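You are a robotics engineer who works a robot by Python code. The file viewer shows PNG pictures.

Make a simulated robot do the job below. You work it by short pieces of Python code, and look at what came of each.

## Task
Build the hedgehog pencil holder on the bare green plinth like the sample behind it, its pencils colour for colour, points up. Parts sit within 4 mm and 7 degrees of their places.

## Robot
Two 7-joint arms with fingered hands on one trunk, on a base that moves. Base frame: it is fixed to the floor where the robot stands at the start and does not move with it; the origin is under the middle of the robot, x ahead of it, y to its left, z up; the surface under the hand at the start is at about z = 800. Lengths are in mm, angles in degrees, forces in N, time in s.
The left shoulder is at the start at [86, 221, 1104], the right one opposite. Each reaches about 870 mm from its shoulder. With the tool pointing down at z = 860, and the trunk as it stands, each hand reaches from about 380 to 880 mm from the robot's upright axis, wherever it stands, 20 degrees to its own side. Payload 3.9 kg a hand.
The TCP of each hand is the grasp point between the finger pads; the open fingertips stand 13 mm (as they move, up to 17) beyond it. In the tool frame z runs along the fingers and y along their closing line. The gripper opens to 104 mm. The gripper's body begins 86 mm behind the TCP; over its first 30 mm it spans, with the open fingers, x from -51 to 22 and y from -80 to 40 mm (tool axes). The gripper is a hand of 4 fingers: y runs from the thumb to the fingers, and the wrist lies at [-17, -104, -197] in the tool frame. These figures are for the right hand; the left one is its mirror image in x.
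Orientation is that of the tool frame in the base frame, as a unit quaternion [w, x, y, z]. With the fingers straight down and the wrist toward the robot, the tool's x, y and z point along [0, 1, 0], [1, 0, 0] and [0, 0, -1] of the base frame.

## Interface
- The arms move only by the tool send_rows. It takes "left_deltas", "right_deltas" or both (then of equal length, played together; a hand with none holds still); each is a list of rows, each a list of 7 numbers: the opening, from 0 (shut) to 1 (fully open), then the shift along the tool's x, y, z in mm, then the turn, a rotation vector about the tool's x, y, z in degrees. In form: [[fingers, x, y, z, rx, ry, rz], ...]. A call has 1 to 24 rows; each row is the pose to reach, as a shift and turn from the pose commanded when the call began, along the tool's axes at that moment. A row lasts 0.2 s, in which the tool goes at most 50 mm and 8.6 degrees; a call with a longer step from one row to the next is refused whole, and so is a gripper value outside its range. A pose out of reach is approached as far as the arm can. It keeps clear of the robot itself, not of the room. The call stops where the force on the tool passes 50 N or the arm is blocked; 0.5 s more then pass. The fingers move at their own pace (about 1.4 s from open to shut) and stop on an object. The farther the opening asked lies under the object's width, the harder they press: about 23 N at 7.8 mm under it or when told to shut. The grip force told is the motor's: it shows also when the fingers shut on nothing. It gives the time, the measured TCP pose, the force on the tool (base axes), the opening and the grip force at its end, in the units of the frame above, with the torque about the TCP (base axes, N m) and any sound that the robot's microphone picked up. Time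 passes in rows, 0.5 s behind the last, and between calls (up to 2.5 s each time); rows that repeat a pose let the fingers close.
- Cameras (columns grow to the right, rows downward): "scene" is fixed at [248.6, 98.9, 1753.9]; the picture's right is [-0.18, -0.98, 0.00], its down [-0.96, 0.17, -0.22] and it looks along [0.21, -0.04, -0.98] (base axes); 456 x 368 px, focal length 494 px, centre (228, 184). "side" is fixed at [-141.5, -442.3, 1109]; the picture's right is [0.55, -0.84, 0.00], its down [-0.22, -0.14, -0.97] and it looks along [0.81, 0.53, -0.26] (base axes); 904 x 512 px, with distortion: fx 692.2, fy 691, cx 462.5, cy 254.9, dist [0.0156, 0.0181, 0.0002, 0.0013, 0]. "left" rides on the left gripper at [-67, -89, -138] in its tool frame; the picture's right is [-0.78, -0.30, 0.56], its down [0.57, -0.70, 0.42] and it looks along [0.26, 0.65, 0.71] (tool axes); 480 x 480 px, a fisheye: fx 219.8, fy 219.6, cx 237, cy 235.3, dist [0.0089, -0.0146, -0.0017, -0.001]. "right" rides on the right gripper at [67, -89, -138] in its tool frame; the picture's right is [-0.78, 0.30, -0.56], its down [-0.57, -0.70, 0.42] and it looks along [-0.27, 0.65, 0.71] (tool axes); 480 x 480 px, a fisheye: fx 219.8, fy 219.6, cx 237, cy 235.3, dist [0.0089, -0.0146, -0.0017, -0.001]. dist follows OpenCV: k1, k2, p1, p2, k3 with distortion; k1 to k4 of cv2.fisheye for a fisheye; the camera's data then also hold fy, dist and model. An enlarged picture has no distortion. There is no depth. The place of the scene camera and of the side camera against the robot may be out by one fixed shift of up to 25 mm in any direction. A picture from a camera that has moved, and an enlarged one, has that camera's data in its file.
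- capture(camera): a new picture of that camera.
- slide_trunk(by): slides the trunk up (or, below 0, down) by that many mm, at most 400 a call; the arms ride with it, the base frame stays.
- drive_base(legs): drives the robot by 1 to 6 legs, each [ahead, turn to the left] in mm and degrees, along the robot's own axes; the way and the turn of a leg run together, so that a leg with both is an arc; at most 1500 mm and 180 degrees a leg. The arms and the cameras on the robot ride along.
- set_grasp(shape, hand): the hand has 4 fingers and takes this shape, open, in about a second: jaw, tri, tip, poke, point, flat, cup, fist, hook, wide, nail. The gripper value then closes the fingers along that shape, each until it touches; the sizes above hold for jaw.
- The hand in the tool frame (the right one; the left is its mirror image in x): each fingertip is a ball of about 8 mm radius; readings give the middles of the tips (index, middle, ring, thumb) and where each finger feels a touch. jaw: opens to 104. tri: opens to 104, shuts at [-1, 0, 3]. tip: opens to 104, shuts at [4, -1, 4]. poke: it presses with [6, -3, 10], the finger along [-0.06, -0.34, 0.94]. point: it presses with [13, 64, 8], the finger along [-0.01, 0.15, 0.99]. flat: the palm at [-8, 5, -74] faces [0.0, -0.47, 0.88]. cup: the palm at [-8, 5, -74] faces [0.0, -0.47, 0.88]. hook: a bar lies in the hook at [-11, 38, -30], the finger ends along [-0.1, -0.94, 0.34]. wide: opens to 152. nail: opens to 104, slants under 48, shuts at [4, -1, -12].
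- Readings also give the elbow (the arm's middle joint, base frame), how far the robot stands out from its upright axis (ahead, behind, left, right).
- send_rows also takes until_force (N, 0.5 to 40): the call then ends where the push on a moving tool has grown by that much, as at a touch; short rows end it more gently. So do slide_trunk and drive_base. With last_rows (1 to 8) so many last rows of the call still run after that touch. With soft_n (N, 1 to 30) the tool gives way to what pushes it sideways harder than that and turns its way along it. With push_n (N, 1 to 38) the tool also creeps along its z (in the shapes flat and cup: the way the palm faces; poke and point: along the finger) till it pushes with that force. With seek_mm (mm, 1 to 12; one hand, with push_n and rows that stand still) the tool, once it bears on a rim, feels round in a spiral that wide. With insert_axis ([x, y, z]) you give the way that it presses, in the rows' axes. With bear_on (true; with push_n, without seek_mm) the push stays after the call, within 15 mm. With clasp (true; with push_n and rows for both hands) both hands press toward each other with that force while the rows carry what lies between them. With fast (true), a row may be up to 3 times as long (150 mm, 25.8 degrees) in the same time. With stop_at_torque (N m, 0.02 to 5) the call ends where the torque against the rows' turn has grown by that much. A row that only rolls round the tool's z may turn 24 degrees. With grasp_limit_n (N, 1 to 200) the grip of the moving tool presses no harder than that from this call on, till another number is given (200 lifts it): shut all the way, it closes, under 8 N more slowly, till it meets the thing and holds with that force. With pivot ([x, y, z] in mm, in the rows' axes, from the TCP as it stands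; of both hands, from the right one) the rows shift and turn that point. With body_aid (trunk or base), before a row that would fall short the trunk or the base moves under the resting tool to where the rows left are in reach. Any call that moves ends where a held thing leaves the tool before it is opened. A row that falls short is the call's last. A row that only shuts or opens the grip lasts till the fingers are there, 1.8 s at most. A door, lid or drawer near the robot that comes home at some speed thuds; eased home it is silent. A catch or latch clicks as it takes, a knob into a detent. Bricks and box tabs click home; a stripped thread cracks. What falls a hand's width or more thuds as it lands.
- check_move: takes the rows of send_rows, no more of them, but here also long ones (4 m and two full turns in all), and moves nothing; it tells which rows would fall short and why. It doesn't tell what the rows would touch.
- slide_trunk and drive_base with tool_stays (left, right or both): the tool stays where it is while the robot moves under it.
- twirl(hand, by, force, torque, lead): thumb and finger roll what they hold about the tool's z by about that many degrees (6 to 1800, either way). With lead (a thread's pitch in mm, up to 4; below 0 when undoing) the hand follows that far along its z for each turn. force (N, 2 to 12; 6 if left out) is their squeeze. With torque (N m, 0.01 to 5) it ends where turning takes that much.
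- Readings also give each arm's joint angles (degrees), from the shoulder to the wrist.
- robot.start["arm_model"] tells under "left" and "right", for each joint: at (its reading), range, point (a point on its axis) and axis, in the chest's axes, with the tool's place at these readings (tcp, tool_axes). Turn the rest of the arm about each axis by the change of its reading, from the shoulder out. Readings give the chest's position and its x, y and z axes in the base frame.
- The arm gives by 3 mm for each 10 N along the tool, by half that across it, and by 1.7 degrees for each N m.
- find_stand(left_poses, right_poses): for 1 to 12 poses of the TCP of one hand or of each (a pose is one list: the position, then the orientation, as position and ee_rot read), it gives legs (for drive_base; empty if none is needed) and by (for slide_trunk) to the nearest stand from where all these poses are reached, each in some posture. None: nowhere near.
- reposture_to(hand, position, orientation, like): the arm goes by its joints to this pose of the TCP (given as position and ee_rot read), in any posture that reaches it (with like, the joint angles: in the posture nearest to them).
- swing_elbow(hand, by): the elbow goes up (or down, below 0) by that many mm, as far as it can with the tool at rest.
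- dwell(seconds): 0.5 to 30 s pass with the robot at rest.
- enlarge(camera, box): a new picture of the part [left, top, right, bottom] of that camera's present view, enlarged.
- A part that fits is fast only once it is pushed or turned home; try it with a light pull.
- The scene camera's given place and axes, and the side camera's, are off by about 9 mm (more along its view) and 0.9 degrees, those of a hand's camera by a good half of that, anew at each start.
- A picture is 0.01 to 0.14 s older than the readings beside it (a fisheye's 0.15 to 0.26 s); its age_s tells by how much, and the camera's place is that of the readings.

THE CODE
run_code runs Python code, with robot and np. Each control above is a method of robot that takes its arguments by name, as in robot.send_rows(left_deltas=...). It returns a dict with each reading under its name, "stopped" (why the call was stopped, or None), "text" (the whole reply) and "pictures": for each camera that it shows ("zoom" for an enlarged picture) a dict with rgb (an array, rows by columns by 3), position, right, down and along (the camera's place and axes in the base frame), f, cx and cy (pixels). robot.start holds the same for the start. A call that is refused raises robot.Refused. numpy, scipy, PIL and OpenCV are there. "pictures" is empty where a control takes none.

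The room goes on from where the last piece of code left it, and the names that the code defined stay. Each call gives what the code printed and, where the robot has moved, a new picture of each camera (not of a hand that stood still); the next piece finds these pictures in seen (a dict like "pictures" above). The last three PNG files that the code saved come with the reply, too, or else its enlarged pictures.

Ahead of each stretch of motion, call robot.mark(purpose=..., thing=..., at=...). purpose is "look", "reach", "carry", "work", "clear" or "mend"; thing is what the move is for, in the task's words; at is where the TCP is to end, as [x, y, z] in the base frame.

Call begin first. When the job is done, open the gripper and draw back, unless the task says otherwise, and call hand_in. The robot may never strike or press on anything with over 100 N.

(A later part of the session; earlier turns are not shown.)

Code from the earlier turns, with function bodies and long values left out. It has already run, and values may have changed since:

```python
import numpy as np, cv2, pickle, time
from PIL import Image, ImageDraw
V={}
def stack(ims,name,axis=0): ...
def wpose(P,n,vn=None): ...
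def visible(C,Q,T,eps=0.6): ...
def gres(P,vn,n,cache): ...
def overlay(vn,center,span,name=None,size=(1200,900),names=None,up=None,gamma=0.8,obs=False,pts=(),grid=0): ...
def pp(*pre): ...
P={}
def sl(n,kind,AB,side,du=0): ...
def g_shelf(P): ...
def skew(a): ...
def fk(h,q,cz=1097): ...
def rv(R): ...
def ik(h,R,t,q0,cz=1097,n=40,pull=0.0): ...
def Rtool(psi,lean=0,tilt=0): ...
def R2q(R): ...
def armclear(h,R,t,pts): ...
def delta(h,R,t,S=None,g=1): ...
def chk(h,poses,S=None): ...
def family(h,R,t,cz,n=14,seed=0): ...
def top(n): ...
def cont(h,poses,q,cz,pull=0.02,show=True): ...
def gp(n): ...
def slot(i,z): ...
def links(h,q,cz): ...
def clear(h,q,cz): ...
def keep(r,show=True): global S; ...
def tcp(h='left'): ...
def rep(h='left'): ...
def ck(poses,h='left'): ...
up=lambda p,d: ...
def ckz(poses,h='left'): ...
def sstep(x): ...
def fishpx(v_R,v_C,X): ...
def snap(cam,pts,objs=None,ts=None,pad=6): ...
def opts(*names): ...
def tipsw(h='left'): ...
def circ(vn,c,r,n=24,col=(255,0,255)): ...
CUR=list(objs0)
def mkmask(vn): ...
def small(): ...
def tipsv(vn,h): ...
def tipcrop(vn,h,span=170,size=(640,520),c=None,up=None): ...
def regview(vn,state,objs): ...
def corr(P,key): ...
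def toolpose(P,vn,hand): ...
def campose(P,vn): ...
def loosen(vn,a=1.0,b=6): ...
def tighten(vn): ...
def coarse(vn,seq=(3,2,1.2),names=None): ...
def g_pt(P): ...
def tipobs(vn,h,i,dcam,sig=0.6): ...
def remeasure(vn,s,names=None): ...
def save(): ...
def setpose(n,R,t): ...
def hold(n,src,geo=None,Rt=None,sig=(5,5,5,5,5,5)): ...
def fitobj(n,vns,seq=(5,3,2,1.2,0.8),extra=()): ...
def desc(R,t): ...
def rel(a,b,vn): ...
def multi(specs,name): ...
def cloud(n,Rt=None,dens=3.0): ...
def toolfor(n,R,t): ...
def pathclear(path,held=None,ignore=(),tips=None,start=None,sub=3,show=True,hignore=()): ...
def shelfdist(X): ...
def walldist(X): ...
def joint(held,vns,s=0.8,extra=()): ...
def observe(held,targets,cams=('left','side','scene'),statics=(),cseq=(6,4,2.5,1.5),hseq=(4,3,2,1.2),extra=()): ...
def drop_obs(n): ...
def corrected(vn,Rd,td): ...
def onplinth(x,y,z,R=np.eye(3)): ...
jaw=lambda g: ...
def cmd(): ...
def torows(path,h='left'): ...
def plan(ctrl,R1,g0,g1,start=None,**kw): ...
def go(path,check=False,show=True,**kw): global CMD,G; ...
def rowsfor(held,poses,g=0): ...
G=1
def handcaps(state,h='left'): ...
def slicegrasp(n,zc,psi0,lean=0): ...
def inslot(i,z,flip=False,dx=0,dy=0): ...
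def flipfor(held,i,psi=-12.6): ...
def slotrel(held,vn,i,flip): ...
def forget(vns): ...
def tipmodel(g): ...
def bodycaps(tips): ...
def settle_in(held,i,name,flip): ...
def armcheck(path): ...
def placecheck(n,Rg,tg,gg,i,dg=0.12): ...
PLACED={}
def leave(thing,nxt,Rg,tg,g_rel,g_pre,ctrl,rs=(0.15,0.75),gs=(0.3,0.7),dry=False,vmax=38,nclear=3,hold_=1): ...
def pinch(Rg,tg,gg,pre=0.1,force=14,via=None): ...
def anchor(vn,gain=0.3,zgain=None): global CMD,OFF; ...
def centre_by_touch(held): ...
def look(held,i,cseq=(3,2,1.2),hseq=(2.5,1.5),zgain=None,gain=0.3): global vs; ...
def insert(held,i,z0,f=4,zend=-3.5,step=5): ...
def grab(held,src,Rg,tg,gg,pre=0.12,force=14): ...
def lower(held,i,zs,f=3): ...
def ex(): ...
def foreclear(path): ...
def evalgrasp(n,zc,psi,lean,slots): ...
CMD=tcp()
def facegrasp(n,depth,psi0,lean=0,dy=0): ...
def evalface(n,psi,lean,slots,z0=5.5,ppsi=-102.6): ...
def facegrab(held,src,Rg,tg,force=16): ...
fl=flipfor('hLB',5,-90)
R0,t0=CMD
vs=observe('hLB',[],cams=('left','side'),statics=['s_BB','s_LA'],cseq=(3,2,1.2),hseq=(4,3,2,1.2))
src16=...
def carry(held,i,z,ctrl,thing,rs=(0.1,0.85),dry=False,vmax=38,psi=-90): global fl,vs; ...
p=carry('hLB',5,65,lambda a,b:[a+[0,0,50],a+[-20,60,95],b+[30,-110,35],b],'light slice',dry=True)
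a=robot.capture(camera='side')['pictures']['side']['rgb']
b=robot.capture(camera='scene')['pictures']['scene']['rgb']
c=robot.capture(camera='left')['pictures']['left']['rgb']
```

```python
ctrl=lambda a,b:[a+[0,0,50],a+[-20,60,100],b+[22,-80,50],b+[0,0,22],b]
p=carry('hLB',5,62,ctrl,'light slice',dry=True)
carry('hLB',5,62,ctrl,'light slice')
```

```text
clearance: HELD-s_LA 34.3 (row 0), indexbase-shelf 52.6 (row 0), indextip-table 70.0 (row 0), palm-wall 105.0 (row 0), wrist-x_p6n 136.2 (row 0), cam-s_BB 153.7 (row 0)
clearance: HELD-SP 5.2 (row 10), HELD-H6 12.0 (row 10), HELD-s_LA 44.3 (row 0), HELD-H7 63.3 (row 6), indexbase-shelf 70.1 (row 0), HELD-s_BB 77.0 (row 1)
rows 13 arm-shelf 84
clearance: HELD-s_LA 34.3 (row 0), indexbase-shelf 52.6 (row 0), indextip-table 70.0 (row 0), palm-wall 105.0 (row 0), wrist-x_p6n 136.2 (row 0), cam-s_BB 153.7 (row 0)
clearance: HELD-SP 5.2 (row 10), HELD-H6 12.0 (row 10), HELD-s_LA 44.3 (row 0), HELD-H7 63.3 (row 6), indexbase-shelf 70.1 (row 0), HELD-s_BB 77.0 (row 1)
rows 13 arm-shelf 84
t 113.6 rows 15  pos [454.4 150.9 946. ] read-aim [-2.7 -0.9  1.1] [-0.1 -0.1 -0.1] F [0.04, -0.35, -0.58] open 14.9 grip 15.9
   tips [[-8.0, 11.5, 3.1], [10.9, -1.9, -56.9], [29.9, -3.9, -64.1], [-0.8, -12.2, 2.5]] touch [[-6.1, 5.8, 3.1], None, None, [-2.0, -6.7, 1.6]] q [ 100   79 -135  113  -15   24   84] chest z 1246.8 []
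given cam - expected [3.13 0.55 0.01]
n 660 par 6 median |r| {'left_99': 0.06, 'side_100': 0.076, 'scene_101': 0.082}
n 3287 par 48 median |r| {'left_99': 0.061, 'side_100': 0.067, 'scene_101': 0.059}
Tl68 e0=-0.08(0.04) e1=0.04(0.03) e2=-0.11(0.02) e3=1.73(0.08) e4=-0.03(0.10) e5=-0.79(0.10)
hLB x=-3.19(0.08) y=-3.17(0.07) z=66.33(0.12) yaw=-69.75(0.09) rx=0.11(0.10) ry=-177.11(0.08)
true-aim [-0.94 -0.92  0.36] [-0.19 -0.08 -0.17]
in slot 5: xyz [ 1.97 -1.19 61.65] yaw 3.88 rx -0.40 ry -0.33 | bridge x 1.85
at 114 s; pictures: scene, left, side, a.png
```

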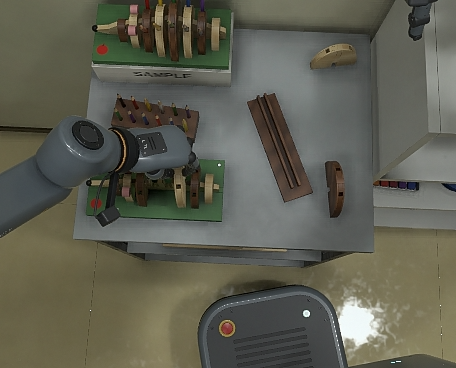

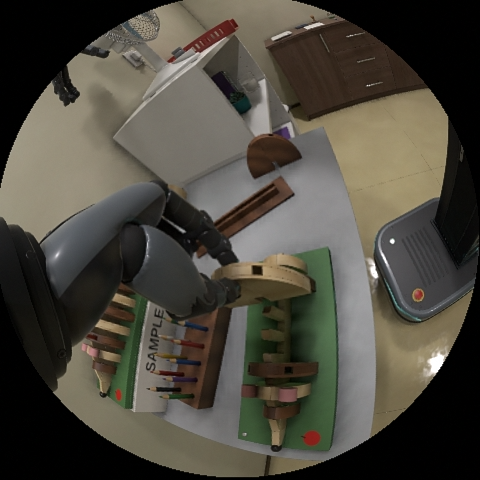

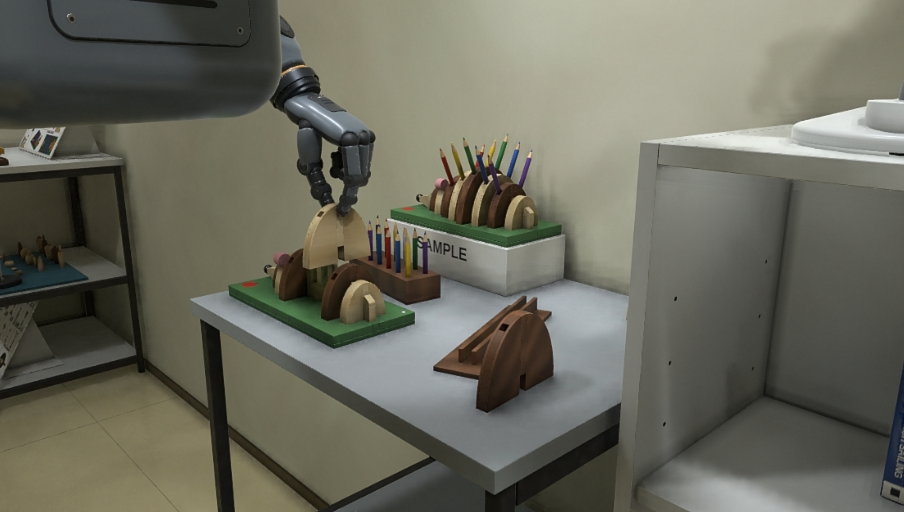

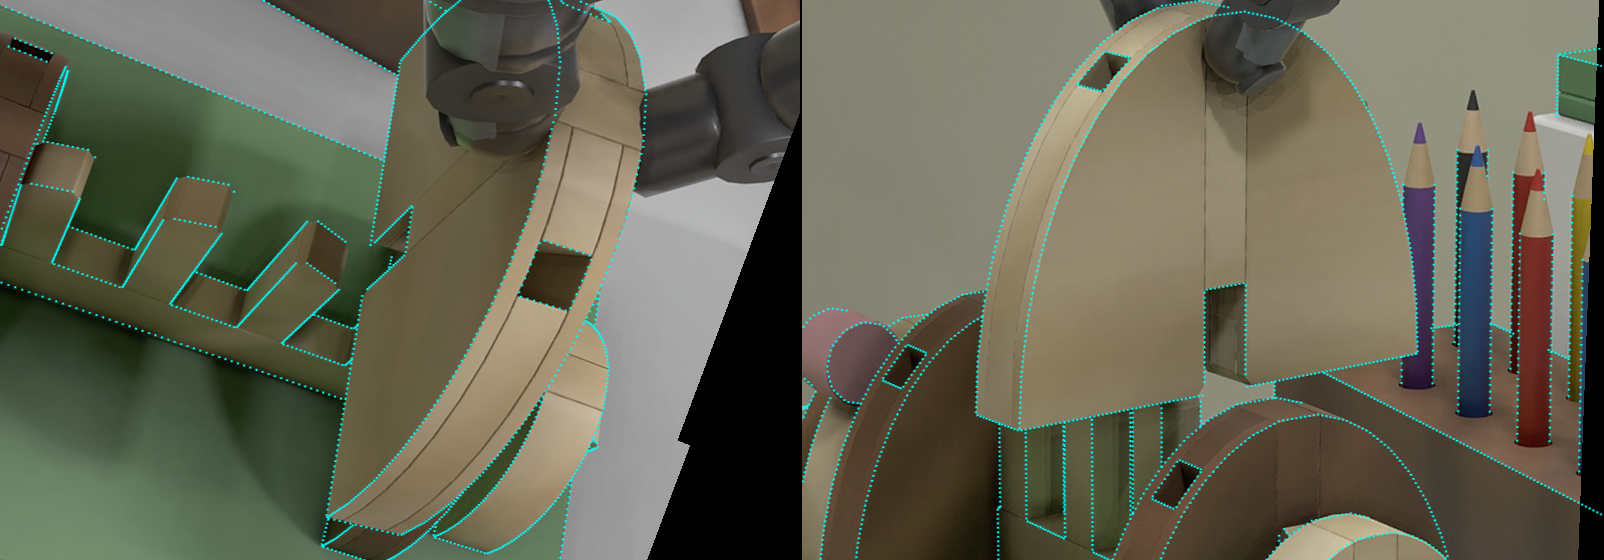

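```python
lower('hLB',5,[58,52,46,41,39,39])
```

```text
t 115.1 rows 6  pos [458.  153.2 922.6] read-aim [ 0.8  1.3 -0. ] [-0.3 -0.   0.2] F [-0.4, 0.0, -0.2] open 14.9 grip 15.6
   tips [[-8.0, 11.5, 3.1], [10.9, -1.9, -56.9], [29.9, -3.9, -64.1], [-0.8, -12.2, 2.5]] touch [[-5.7, 6.0, 1.9], None, None, [-2.3, -6.4, 1.1]] q [  91   78 -127  109  -20   27   82] chest z 1245.8 []
given cam - expected [ 0.08  0.52 -0.2 ]
n 585 par 6 median |r| {'left_102': 0.085, 'side_103': 0.073, 'scene_104': 0.379}
n 2760 par 48 median |r| {'left_102': 0.052, 'side_103': 0.059, 'scene_104': 0.077}
Tl70 e0=-0.05(0.05) e1=-0.01(0.04) e2=-0.01(0.02) e3=-1.67(0.08) e4=0.14(0.11) e5=0.88(0.10)
hLB x=-3.20(0.09) y=-2.30(0.08) z=68.10(0.13) yaw=-69.89(0.11) rx=0.60(0.13) ry=-177.23(0.09)
true-aim [-0.91  1.39  0.88] [-0.34 -0.04  0.19]
in slot 5: xyz [ 0.18 -0.78 38.08] yaw 0.29 rx -0.38 ry -0.44 | bridge x 0.03
at 115 s; pictures: scene, left, side, a.png
```

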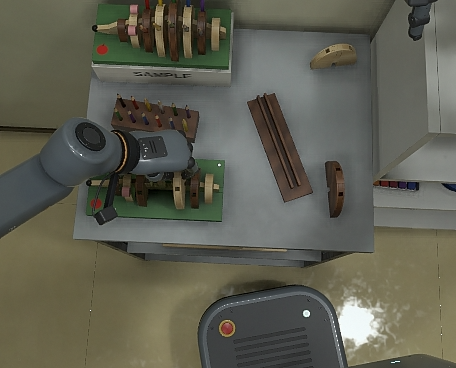

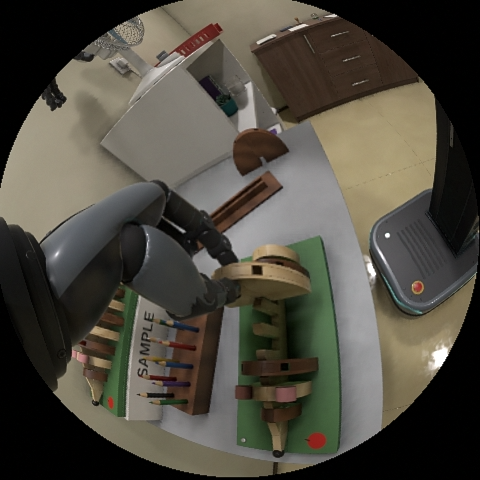

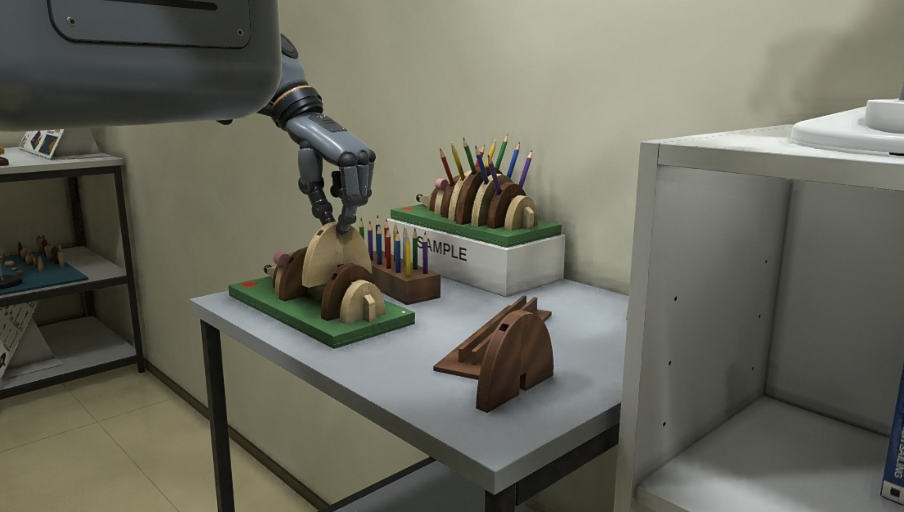

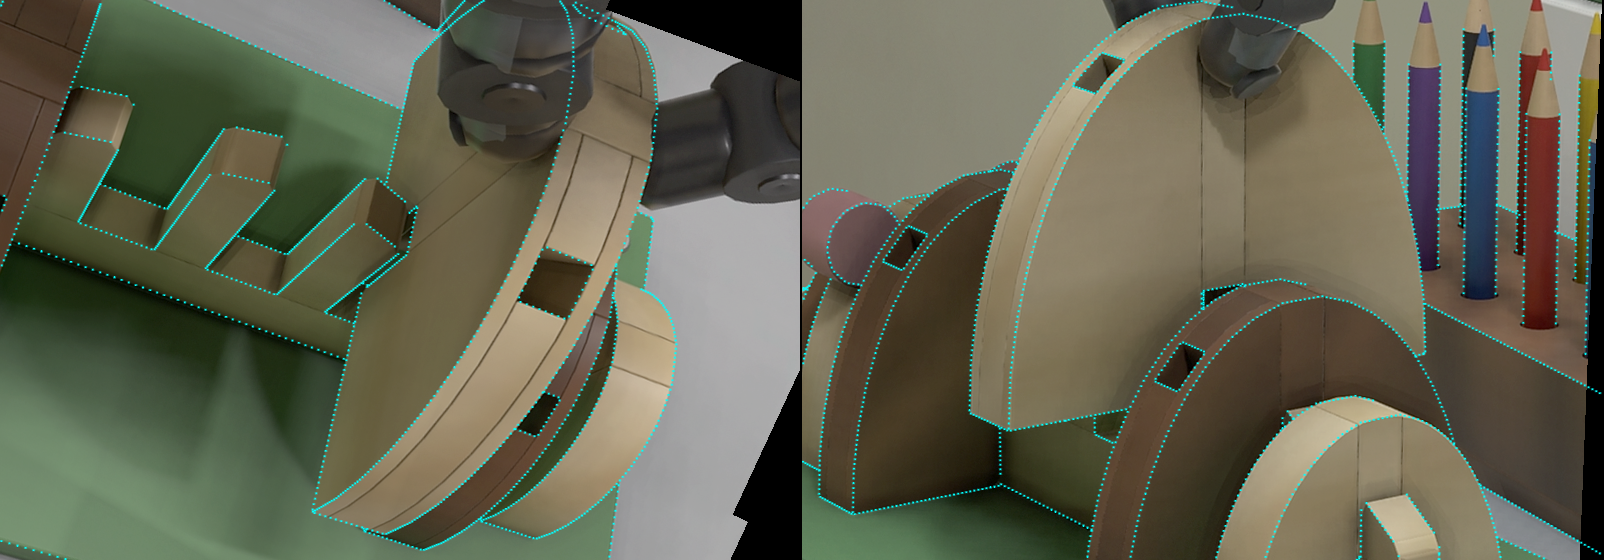

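```python
insert('hLB',5,38,f=3,zend=4.0,step=5)
```

```text
t 117.0 rows 8  pos [457.3 150.8 889.7] read-aim [ 0.7 -2.1  0.3] [ 0.1 -0.1 -0.1] F [-0.2, 0.1, -0.6] open 14.9 grip 16.6
   tips [[-8.0, 11.5, 3.1], [10.9, -1.9, -56.9], [29.9, -3.9, -64.1], [-0.8, -12.2, 2.5]] touch [[-5.6, 6.4, 2.3], None, None, [-1.6, -7.9, 2.5]] q [  85   75 -125  107  -18   24   78] chest z 1245.8 []
given cam - expected [1.82 1.7  1.1 ]
n 526 par 6 median |r| {'left_105': 0.12, 'side_106': 0.093, 'scene_107': 0.491}
n 2540 par 48 median |r| {'left_105': 0.06, 'side_106': 0.065, 'scene_107': 0.091}
Tl72 e0=-0.01(0.05) e1=-0.02(0.05) e2=-0.12(0.03) e3=0.22(0.07) e4=1.27(0.11) e5=2.89(0.10)
hLB x=-4.22(0.11) y=-2.71(0.11) z=69.73(0.14) yaw=-69.69(0.12) rx=0.86(0.17) ry=-176.57(0.12)
true-aim [ 0.93 -0.84  3.15] [ 0.08 -0.1  -0.26]
in slot 5: xyz [0.46 0.15 5.5 ] yaw -0.46 rx -0.17 ry 0.75 | bridge x 0.73
at 117 s; pictures: scene, left, side, a.png
```

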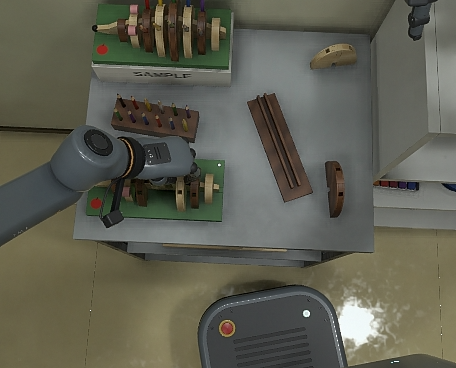

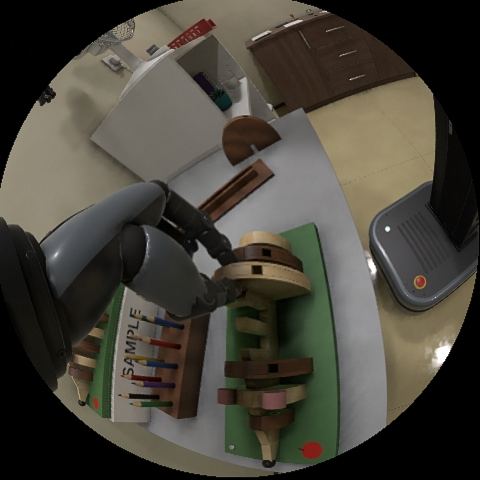

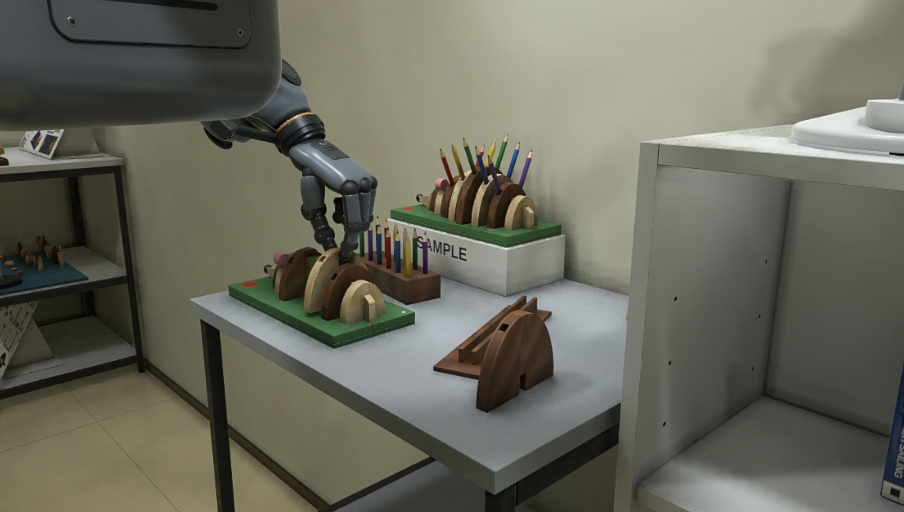

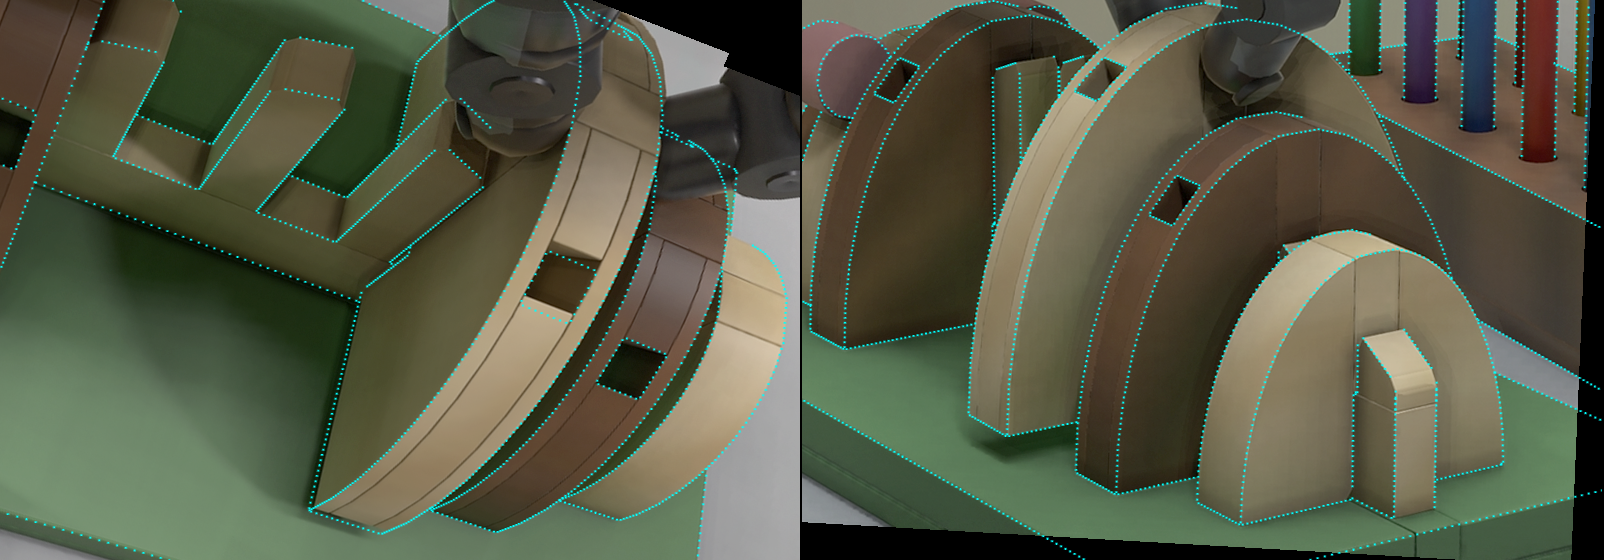

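```python
import copy
sv=(list(CUR),dict(PLACED))
settle_in('hLB',5,'H5',fl)
for lean in (-22,-27):
    Rg,tg,gg=facegrasp('s_LA',7.5,-2,lean); print(lean,np.round(tg,1),np.round(Rg[:,2],2),np.degrees(np.arctan2(Rg[1,1],Rg[0,1])))
    a=CMD[1]; b=tg-Rg[:,2]*22
    p=leave('light slice','light slice',Rg,b,0.2,0.36,[a+[0,0,45],a+[25,-60,90],b+[-45,110,75],b-Rg[:,2]*45,b],rs=(0.12,0.7),dry=True)
    print(robot.check_move(left_deltas=torows(p+[(Rg,tg,0.3)]))['text'][:200])
    pathclear([(Rg,tg,0.3)],tips=tipmodel,start=(Rg,b),g0=0.36)
    print(foreclear(p))
    evalface('s_LA',-2,lean,[3])
```

```text
-22 [ 665.8 -189.3  867.6] [ 0.03 -0.38 -0.93] 14.540100720563347
clearance: indextip-H5 4.1 (row 0), indextip-H6 72.9 (row 2), thumbtip-table 83.7 (row 0), ringbase-p05 96.2 (row 2), wrist-H2 111.9 (row 0), palm-x_p6n 142.6 (row 3)
clearance: indextip-s_LA 16.0 (row 15), indexbase-wall 27.5 (row 15), cam-shelf 36.3 (row 15), thumbtip-H5 75.9 (row 0), indextip-table 76.8 (row 15), ringbase-x_p6n 76.9 (row 8)
rows 20 arm-shelf 33
every row is in reach
left fingertips at the last pose, as now bent (base frame): [[679.0, -195.0, 863.0], [659.0, -159.0, 913.0], [652.0, -140.0, 913.0], [654.0, -193.0, 863.0]]
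clearance: thumbtip-s_LA 8.3 (row 0), cam-shelf 25.7 (row 0), indexbase-wall 26.4 (row 0), indextip-table 56.5 (row 0)
forearm to parts 146
None
== s_LA lean -22 xyz [ 665.75 -189.34  868.05] yaw -75.46 rx -4.29 ry 158.30 g 0.10
clearance: thumbtip-s_LA 0.9 (row 0), cam-shelf 25.7 (row 0), indexbase-wall 28.0 (row 0), thumbtip-table 57.0 (row 0)
pick     err   0.0 mar  24(j2) q [  84    1 -109   52   56  -41  120] elbow [ 358  128 1194] fore 133 hand 133 cam  51
     {'upper': 336, 'fore': 83, 'wrist': 82, 'hand': 84, 'cam': 24}
place 3 clearance: indextip-SP 1.0 (row 1), thumbtip-H2 1.3 (row 1), index-H5 10.9 (row 1), ringbase-p04 53.4 (row 0), palm-p03 67.9 (row 0), thumbtip-table 78.2 (row 0)
place    err   0.0 mar   1(j3) q [  98   57 -146   86    1   52   79] elbow [ 325  377 1325] fore 546 hand 460 cam 510
-27 [ 665.8 -189.2  867.1] [ 0.02 -0.45 -0.89] 14.120808033642476
clearance: indextip-H5 4.1 (row 0), indextip-H6 73.0 (row 2), thumbtip-table 83.8 (row 0), ringbase-p05 96.2 (row 2), wrist-H2 111.9 (row 0), palm-x_p5n 141.6 (row 3)
clearance: indextip-s_LA 15.7 (row 15), indexbase-wall 28.4 (row 15), cam-shelf 53.2 (row 15), palm-x_p6n 70.1 (row 9), thumbtip-H5 75.5 (row 0), indextip-table 75.8 (row 15)
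rows 20 arm-shelf 50
every row is in reach
left fingertips at the last pose, as now bent (base frame): [[678.0, -195.0, 863.0], [660.0, -155.0, 910.0], [653.0, -136.0, 908.0], [654.0, -193.0, 863.0]]
clearance: thumbtip-s_LA 8.3 (row 0), indexbase-wall 27.0 (row 0), cam-shelf 41.2 (row 0), indextip-table 56.4 (row 0), wrist-s_BB 166.1 (row 0)
forearm to parts 146
None
== s_LA lean -27 xyz [ 665.76 -189.2   867.61] yaw -75.88 rx -5.69 ry 153.48 g 0.10
clearance: thumbtip-s_LA 0.9 (row 0), indexbase-wall 28.6 (row 0), cam-shelf 41.2 (row 0), indextip-table 57.0 (row 0), wrist-s_BB 166.5 (row 0)
pick     err   0.0 mar  28(j2) q [  81    5 -106   55   50  -38  123] elbow [ 361  147 1186] fore 149 hand 142 cam  65
     {'upper': 350, 'fore': 99, 'wrist': 98, 'hand': 92, 'cam': 39}
place 3 clearance: indextip-SP 1.0 (row 1), thumbtip-H2 1.4 (row 1), index-H5 10.6 (row 1), ringbase-p04 48.0 (row 0), palm-p03 58.8 (row 0), palm-p02 77.6 (row 0)
place    err   0.0 mar   1(j3) q [  96   53 -146   81    1   58   82] elbow [ 335  366 1316] fore 546 hand 460 cam 508
at 117 s; pictures: scene, side
```

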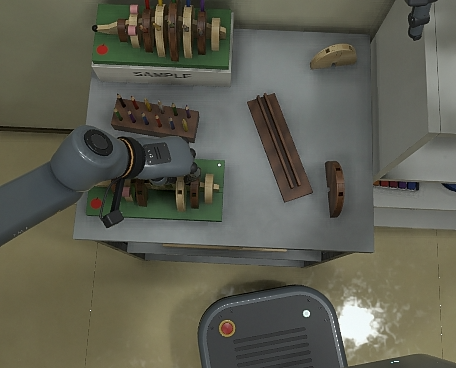

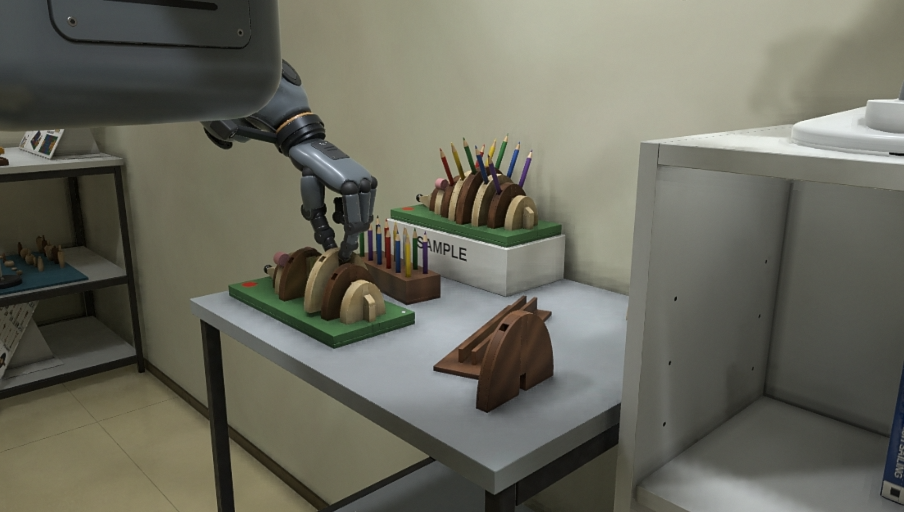

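```python
Rg,tg,gg=facegrasp('s_LA',7.5,-2,-24)
a=CMD[1]; b=tg-Rg[:,2]*22
r=leave('light slice','light slice',Rg,b,0.2,0.36,[a+[0,0,45],a+[25,-60,90],b+[-45,110,75],b-Rg[:,2]*45,b],rs=(0.12,0.7),hold_=2)
forget(vs)
vs=[snap('left',opts('s_LA','cradle')),snap('side',opts('H5','H6','H2','plinth')),snap('scene',opts('H5','H6','H2','plinth'))]
for vn in vs: mkmask(vn)
coarse(vs[0],(5,3,2,1.2),['s_LA']); pp(V[vs[0]].key['left'])
fitobj('H5',vs[1:],(3,2,1.2,0.8)); pp('H5')
multi([(vs[0],wpose(P,'s_LA')[1]+[0,0,50],150,(800,560)),(vs[1],wpose(P,'H5')[1]+[0,0,35],200,(800,560))],'a')
```

```text
clearance: indextip-H5 4.1 (row 0), indextip-H6 72.9 (row 2), thumbtip-table 83.7 (row 0), ringbase-p05 96.2 (row 2), wrist-H2 111.9 (row 0), palm-x_p5n 142.2 (row 3)
clearance: indextip-s_LA 15.9 (row 15), indexbase-wall 27.9 (row 15), cam-shelf 43.0 (row 15), palm-x_p6n 74.2 (row 9), thumbtip-H5 75.8 (row 0), indextip-table 76.4 (row 15)
rows 20 arm-shelf 40
t 123.0 rows 19  pos [ 666.7 -180.4  884.9] read-aim [ 1.5 -0.1 -2.6] [ 0.2  0.  -0. ] F [0.27, -0.05, -0.06] open 37.6 grip 0.2
   tips [[-9.0, 25.5, 3.8], [11.3, -3.7, -46.3], [30.1, -7.4, -54.6], [0.4, -26.9, 2.8]] touch None q [  92    4 -119   59   62  -35  129] chest z 1248.7 []
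Tl74 e0=0.22(0.20) e1=0.07(0.17) e2=0.20(0.21) e3=0.20(0.31) e4=-1.34(0.20) e5=-1.43(0.57)
n 188 par 6 median |r| {'side_109': 0.056}
H5 x=37.08(0.72) y=0.22(0.48) z=0.33(0.24) yaw=0.26(0.31) rx=0.10(0.28) ry=1.11(0.36)
at 123 s; pictures: scene, left, side, a.png
```

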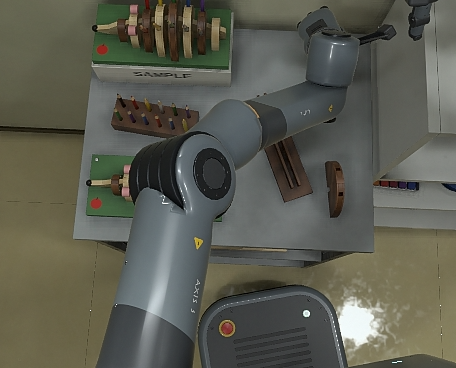

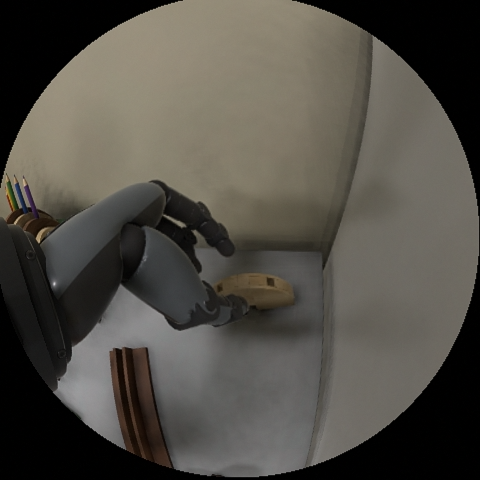

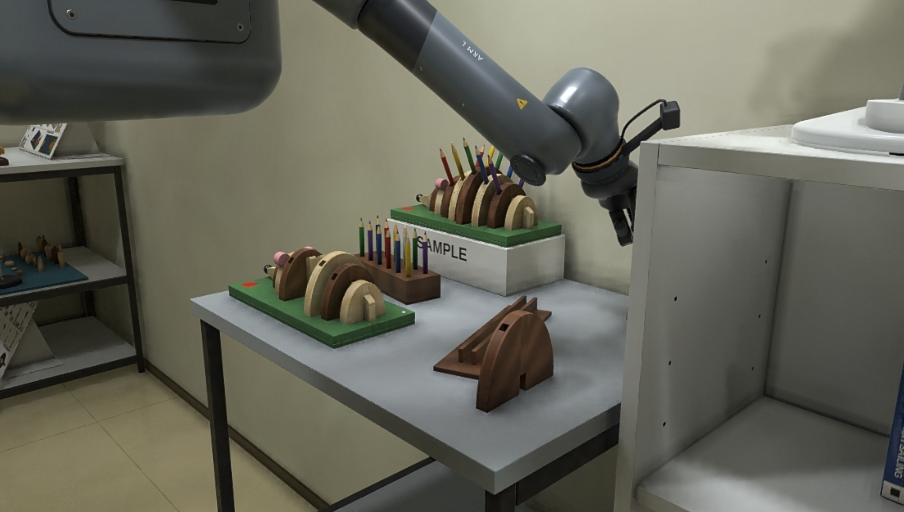

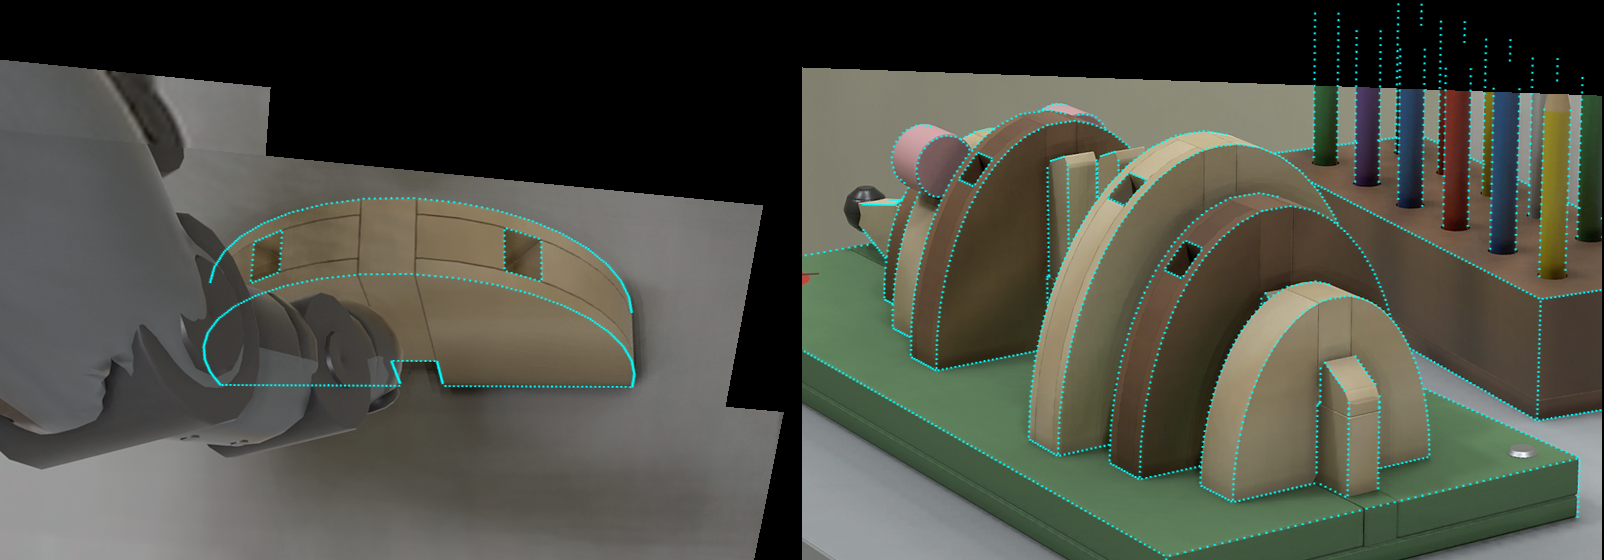

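```python
anchor(vs[0],0.5,0.35)
Rg,tg,gg=facegrasp('s_LA',7.5,-2,-24)
ok=facegrab('hLA','s_LA',Rg,tg,16)
forget(vs); vs=observe('hLA',[],cams=('left',),statics=['cradle'],cseq=(),hseq=(6,4,3,2,1.2)) if False else [snap('left',opts('hLA'))]
mkmask(vs[0]); fitobj('hLA',vs,(6,4,3,2,1.2)); pp('hLA'); print(desc(*wpose(P,'hLA',vs[0])))
multi([(vs[0],wpose(P,'hLA',vs[0])[1]+[0,0,50],150,(800,560))],'a')
```

```text
true-aim [ 1.69 -1.43 -3.99] [0.41 0.1  0.16]
t 125.4 rows 6  pos [ 664.4 -188.2  865.2] read-aim [-1.4  1.1 -2.2] [ 0.2  0.  -0. ] F [-0.06, 0.22, 0.32] open 12.8 grip 16.2
   tips [[-7.2, 9.7, 3.0], [10.7, -3.2, -52.1], [30.5, -6.3, -59.1], [0.7, -12.7, 2.4]] touch [[-5.5, 5.9, 3.4], None, None, [-0.8, -6.4, 1.7]] q [  89    1 -120   54   61  -34  128] chest z 1248.7 []
grip ok True
n 207 par 6 median |r| {'left_111': 0.07}
hLA x=20.19(0.15) y=8.20(0.25) z=59.81(0.50) yaw=-67.16(0.21) rx=-23.24(0.16) ry=-178.54(0.15)
xyz [ 668.49 -192.59  801.83] yaw -6.58 rx -0.28 ry -2.91
at 125 s; pictures: scene, left, side, a.png
```

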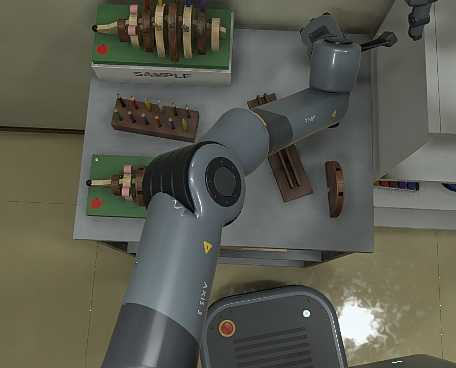

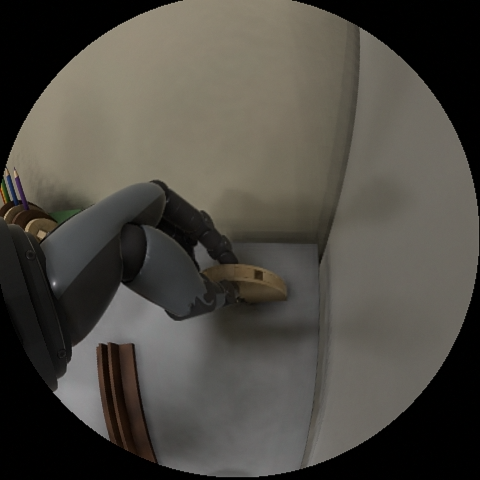

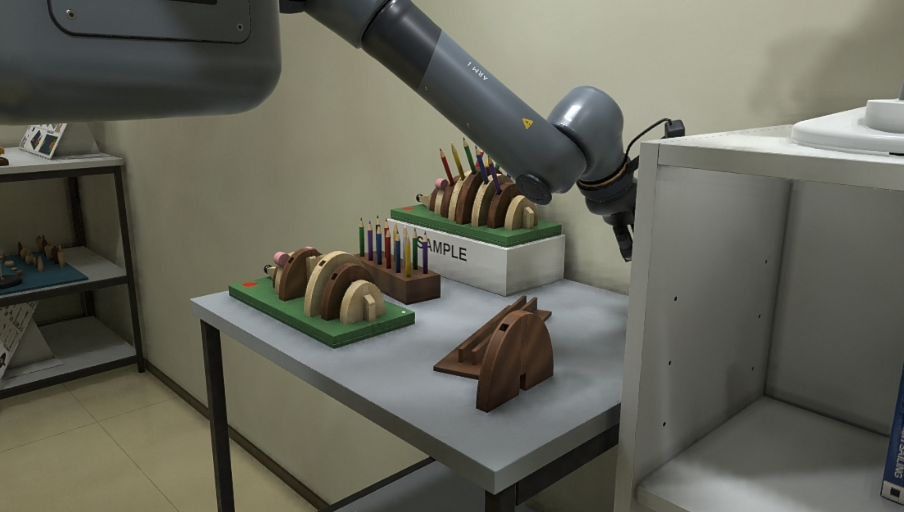

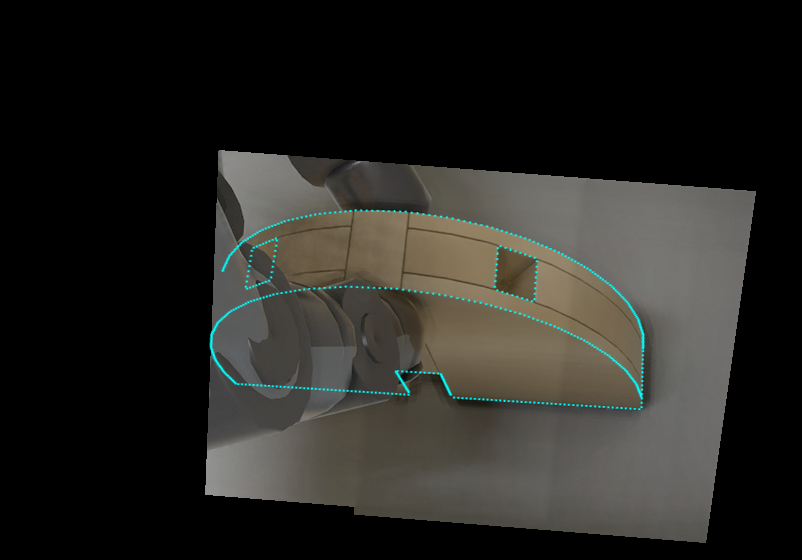

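```python
ctrl=lambda a,b:[a+[-4,8,45],a+[-50,70,95],b+[45,-130,55],b+[0,0,25],b]
p=carry('hLA',3,66,ctrl,'light slice',dry=True,rs=(0.12,0.85))
for R,t,g in p: print(np.round(t),round(np.degrees(np.arctan2(R[1,1],R[0,1]))),np.round(R[:,2],2))
pe=rowsfor('hLA',[inslot(3,z,fl) for z in (40,20,5)],0)
print(robot.check_move(left_deltas=torows(p+pe))['text']); foreclear(p+pe)
pathclear(pe,tips=tipmodel,start=p[-1][:2],g0=0.1)
```

```text
clearance: indexbase-wall 32.5 (row 0), cam-shelf 33.1 (row 0), thumbtip-table 61.8 (row 0), HELD-cradle 84.9 (row 1), palm-x_spine 129.7 (row 1), palm-splinth 129.8 (row 0)
clearance: HELD-SP 7.4 (row 15), HELD-H5 22.1 (row 13), HELD-p05 33.7 (row 12), indexbase-wall 54.0 (row 0), HELD-p15 56.5 (row 10), thumbtip-H2 59.5 (row 15)
rows 18 arm-shelf 34
[ 663. -185.  883.] 14 [ 0.02 -0.41 -0.91]
[ 653. -170.  911.] 14 [ 0.02 -0.41 -0.91]
[ 637. -146.  934.] 10 [-0.01 -0.41 -0.91]
[ 620. -120.  949.] 2 [-0.06 -0.4  -0.92]
[606. -97. 959.] -5 [-0.12 -0.38 -0.92]
[593. -75. 966.] -13 [-0.17 -0.36 -0.92]
[582. -54. 972.] -21 [-0.22 -0.33 -0.92]
[571. -34. 977.] -28 [-0.26 -0.29 -0.92]
[560. -14. 981.] -36 [-0.3  -0.25 -0.92]
[549.   7. 984.] -44 [-0.33 -0.2  -0.92]
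[538.  29. 986.] -52 [-0.36 -0.15 -0.92]
[528.  52. 988.] -59 [-0.38 -0.1  -0.92]
[516.  77. 988.] -67 [-0.39 -0.04 -0.92]
[503. 108. 986.] -75 [-0.39  0.01 -0.92]
[490. 141. 981.] -81 [-0.39  0.06 -0.92]
[477. 175. 972.] -81 [-0.39  0.06 -0.92]
[469. 196. 958.] -81 [-0.39  0.06 -0.92]
[468. 201. 947.] -81 [-0.39  0.06 -0.92]
every row is in reach
left fingertips at the last pose, as now bent (base frame): [[460.0, 191.0, 882.0], [497.0, 203.0, 927.0], [516.0, 210.0, 927.0], [465.0, 215.0, 883.0]]
forearm to parts 148
clearance: indextip-SP 0.1 (row 2), thumbtip-H2 2.4 (row 2), index-H5 16.0 (row 2), ringbase-p04 50.8 (row 2), palm-p03 54.8 (row 2), thumbtip-table 74.7 (row 2)
at 125 s; pictures: scene, side
```

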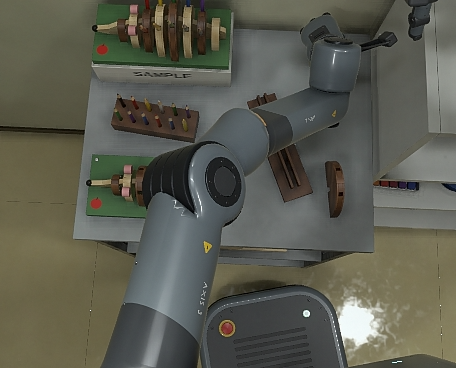

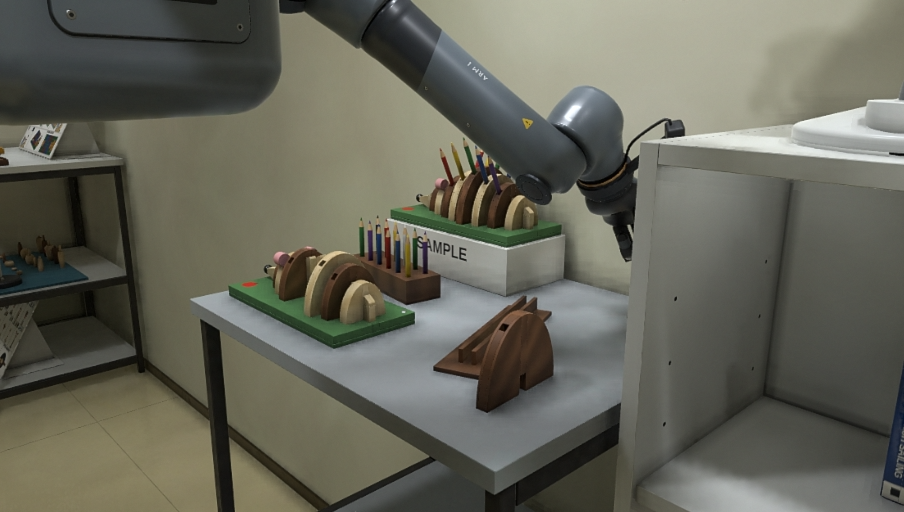

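```python
carry('hLA',3,66,ctrl,'light slice',rs=(0.12,0.85))
```

```text
clearance: indexbase-wall 32.5 (row 0), cam-shelf 33.1 (row 0), thumbtip-table 61.8 (row 0), HELD-cradle 84.9 (row 1), palm-x_spine 129.7 (row 1), palm-splinth 129.8 (row 0)
clearance: HELD-SP 7.4 (row 15), HELD-H5 22.1 (row 13), HELD-p05 33.7 (row 12), indexbase-wall 54.0 (row 0), HELD-p15 56.5 (row 10), thumbtip-H2 59.5 (row 15)
rows 18 arm-shelf 34
t 129.6 rows 20  pos [467.  202.1 942.4] read-aim [-0.6  1.3 -4.5] [-0.3  0.1  0. ] F [0.23, 0.18, -0.53] open 12.3 grip 16.1
   tips [[-8.0, 11.0, 3.7], [10.0, -2.2, -56.6], [29.8, -4.1, -64.4], [0.1, -12.2, 1.5]] touch [[-5.8, 7.3, 3.2], None, None, [-1.6, -4.8, 1.7]] q [  95   68 -131   90  -20   55  100] chest z 1247.7 []
given cam - expected [0.9  0.94 0.96]
n 694 par 6 median |r| {'left_112': 0.128, 'side_113': 0.101, 'scene_114': 0.255}
n 3509 par 54 median |r| {'left_112': 0.06, 'side_113': 0.058, 'scene_114': 0.076}
Tl78 e0=0.02(0.04) e1=0.02(0.04) e2=0.11(0.02) e3=-0.66(0.09) e4=0.31(0.09) e5=-0.56(0.10)
hLA x=20.80(0.08) y=6.25(0.09) z=59.34(0.11) yaw=-68.09(0.11) rx=-23.55(0.11) ry=-176.26(0.09)
true-aim [-1.25  1.63 -5.02] [-0.23  0.16  0.14]
in slot 3: xyz [-3.06 -1.65 61.4 ] yaw 0.98 rx 0.18 ry 2.39 | bridge x -2.22
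at 130 s; pictures: scene, left, side, a.png
```

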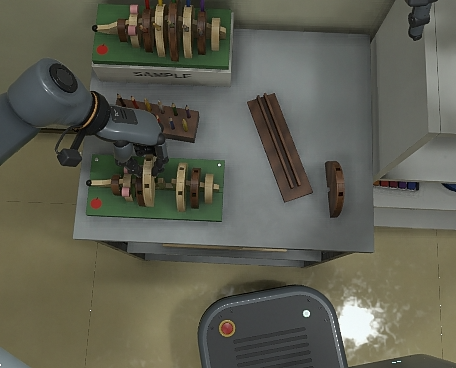

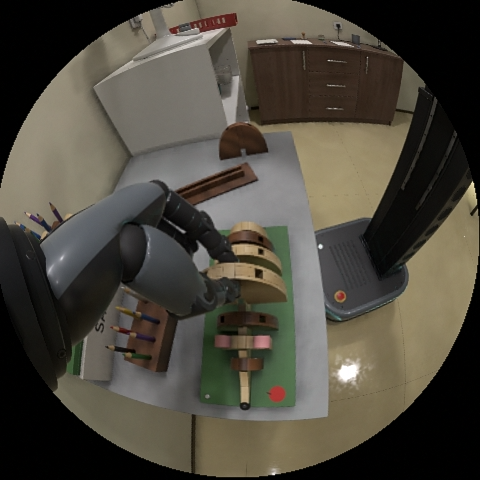

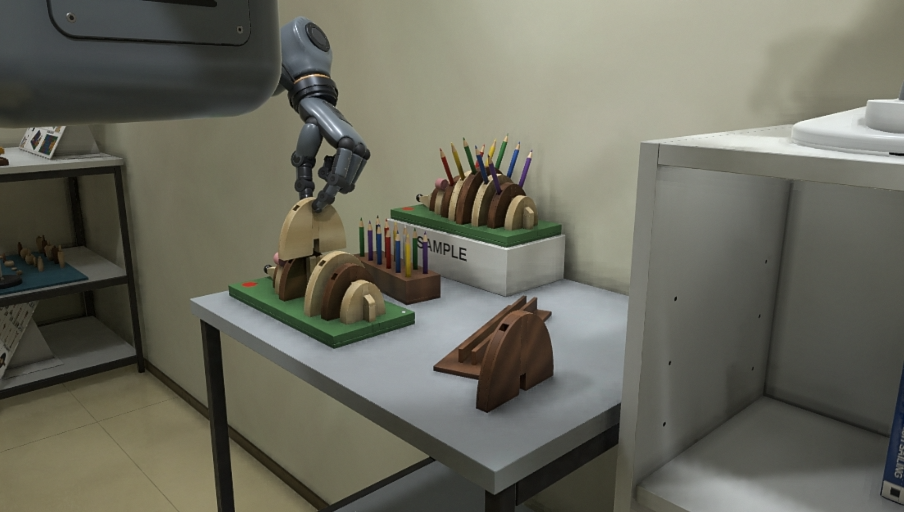

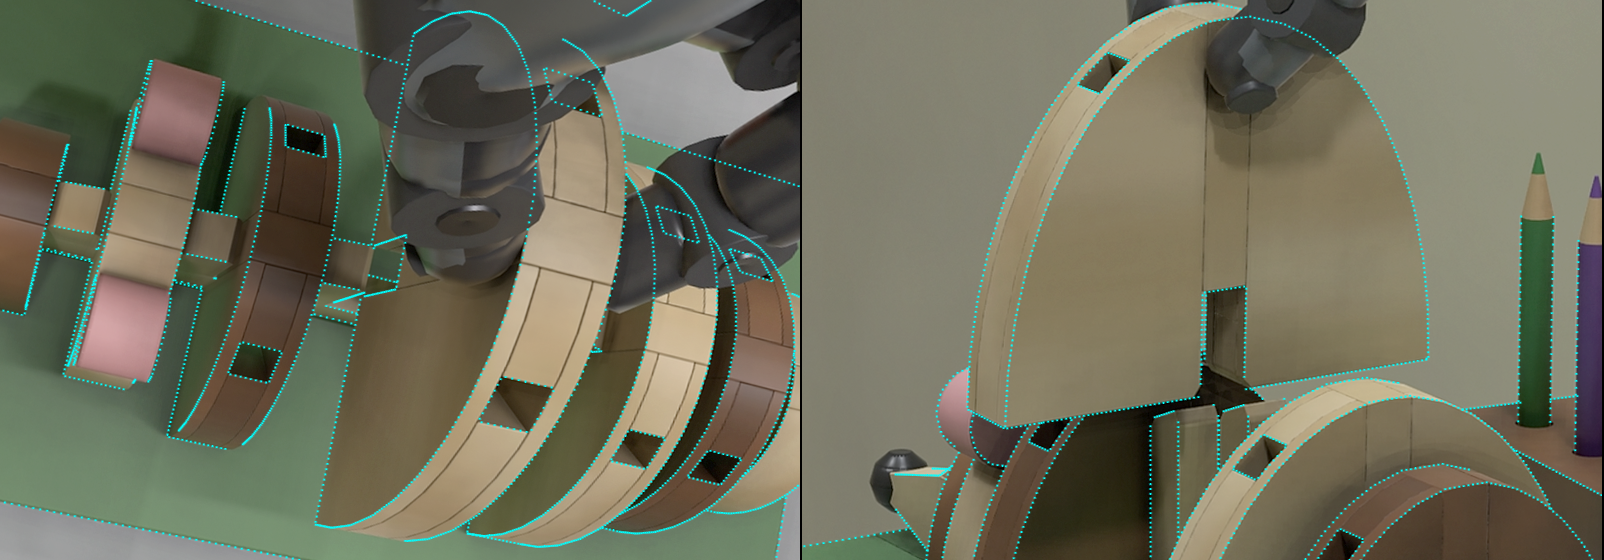

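```python
CMD=(CMD[0],CMD[1]+[-0.2,0.3,-2.2])
lower('hLA',3,[59,54,48,43,41,41])
```

```text
t 131.2 rows 6  pos [469.1 200.5 923.2] read-aim [ 1.1 -1.   1.8] [ 0.1 -0.2  0.1] F [-0.3, -1.1, -0.1] open 12.3 grip 16.0
   tips [[-8.0, 11.0, 3.7], [10.0, -2.2, -56.6], [29.8, -4.1, -64.4], [0.1, -12.2, 1.5]] touch [[-6.8, 6.2, 3.0], None, None, [-1.9, -6.2, 2.3]] q [  88   68 -124   86  -21   56   98] chest z 1250.9 []
given cam - expected [ 0.69  0.51 -0.36]
n 672 par 6 median |r| {'left_115': 0.095, 'side_116': 0.116, 'scene_117': 0.174}
n 3260 par 54 median |r| {'left_115': 0.049, 'side_116': 0.059, 'scene_117': 0.057}
Tl80 e0=-0.27(0.05) e1=-0.21(0.06) e2=0.06(0.03) e3=-0.99(0.10) e4=0.43(0.09) e5=-0.49(0.10)
hLA x=20.80(0.08) y=6.10(0.11) z=60.07(0.12) yaw=-68.23(0.13) rx=-23.32(0.13) ry=-176.11(0.09)
true-aim [ 0.09 -0.61  1.31] [-0.22 -0.36  0.11]
in slot 3: xyz [ 0.73  0.29 41.68] yaw 0.20 rx 0.16 ry 0.07 | bridge x 0.75
at 131 s; pictures: scene, left, side, a.png
```

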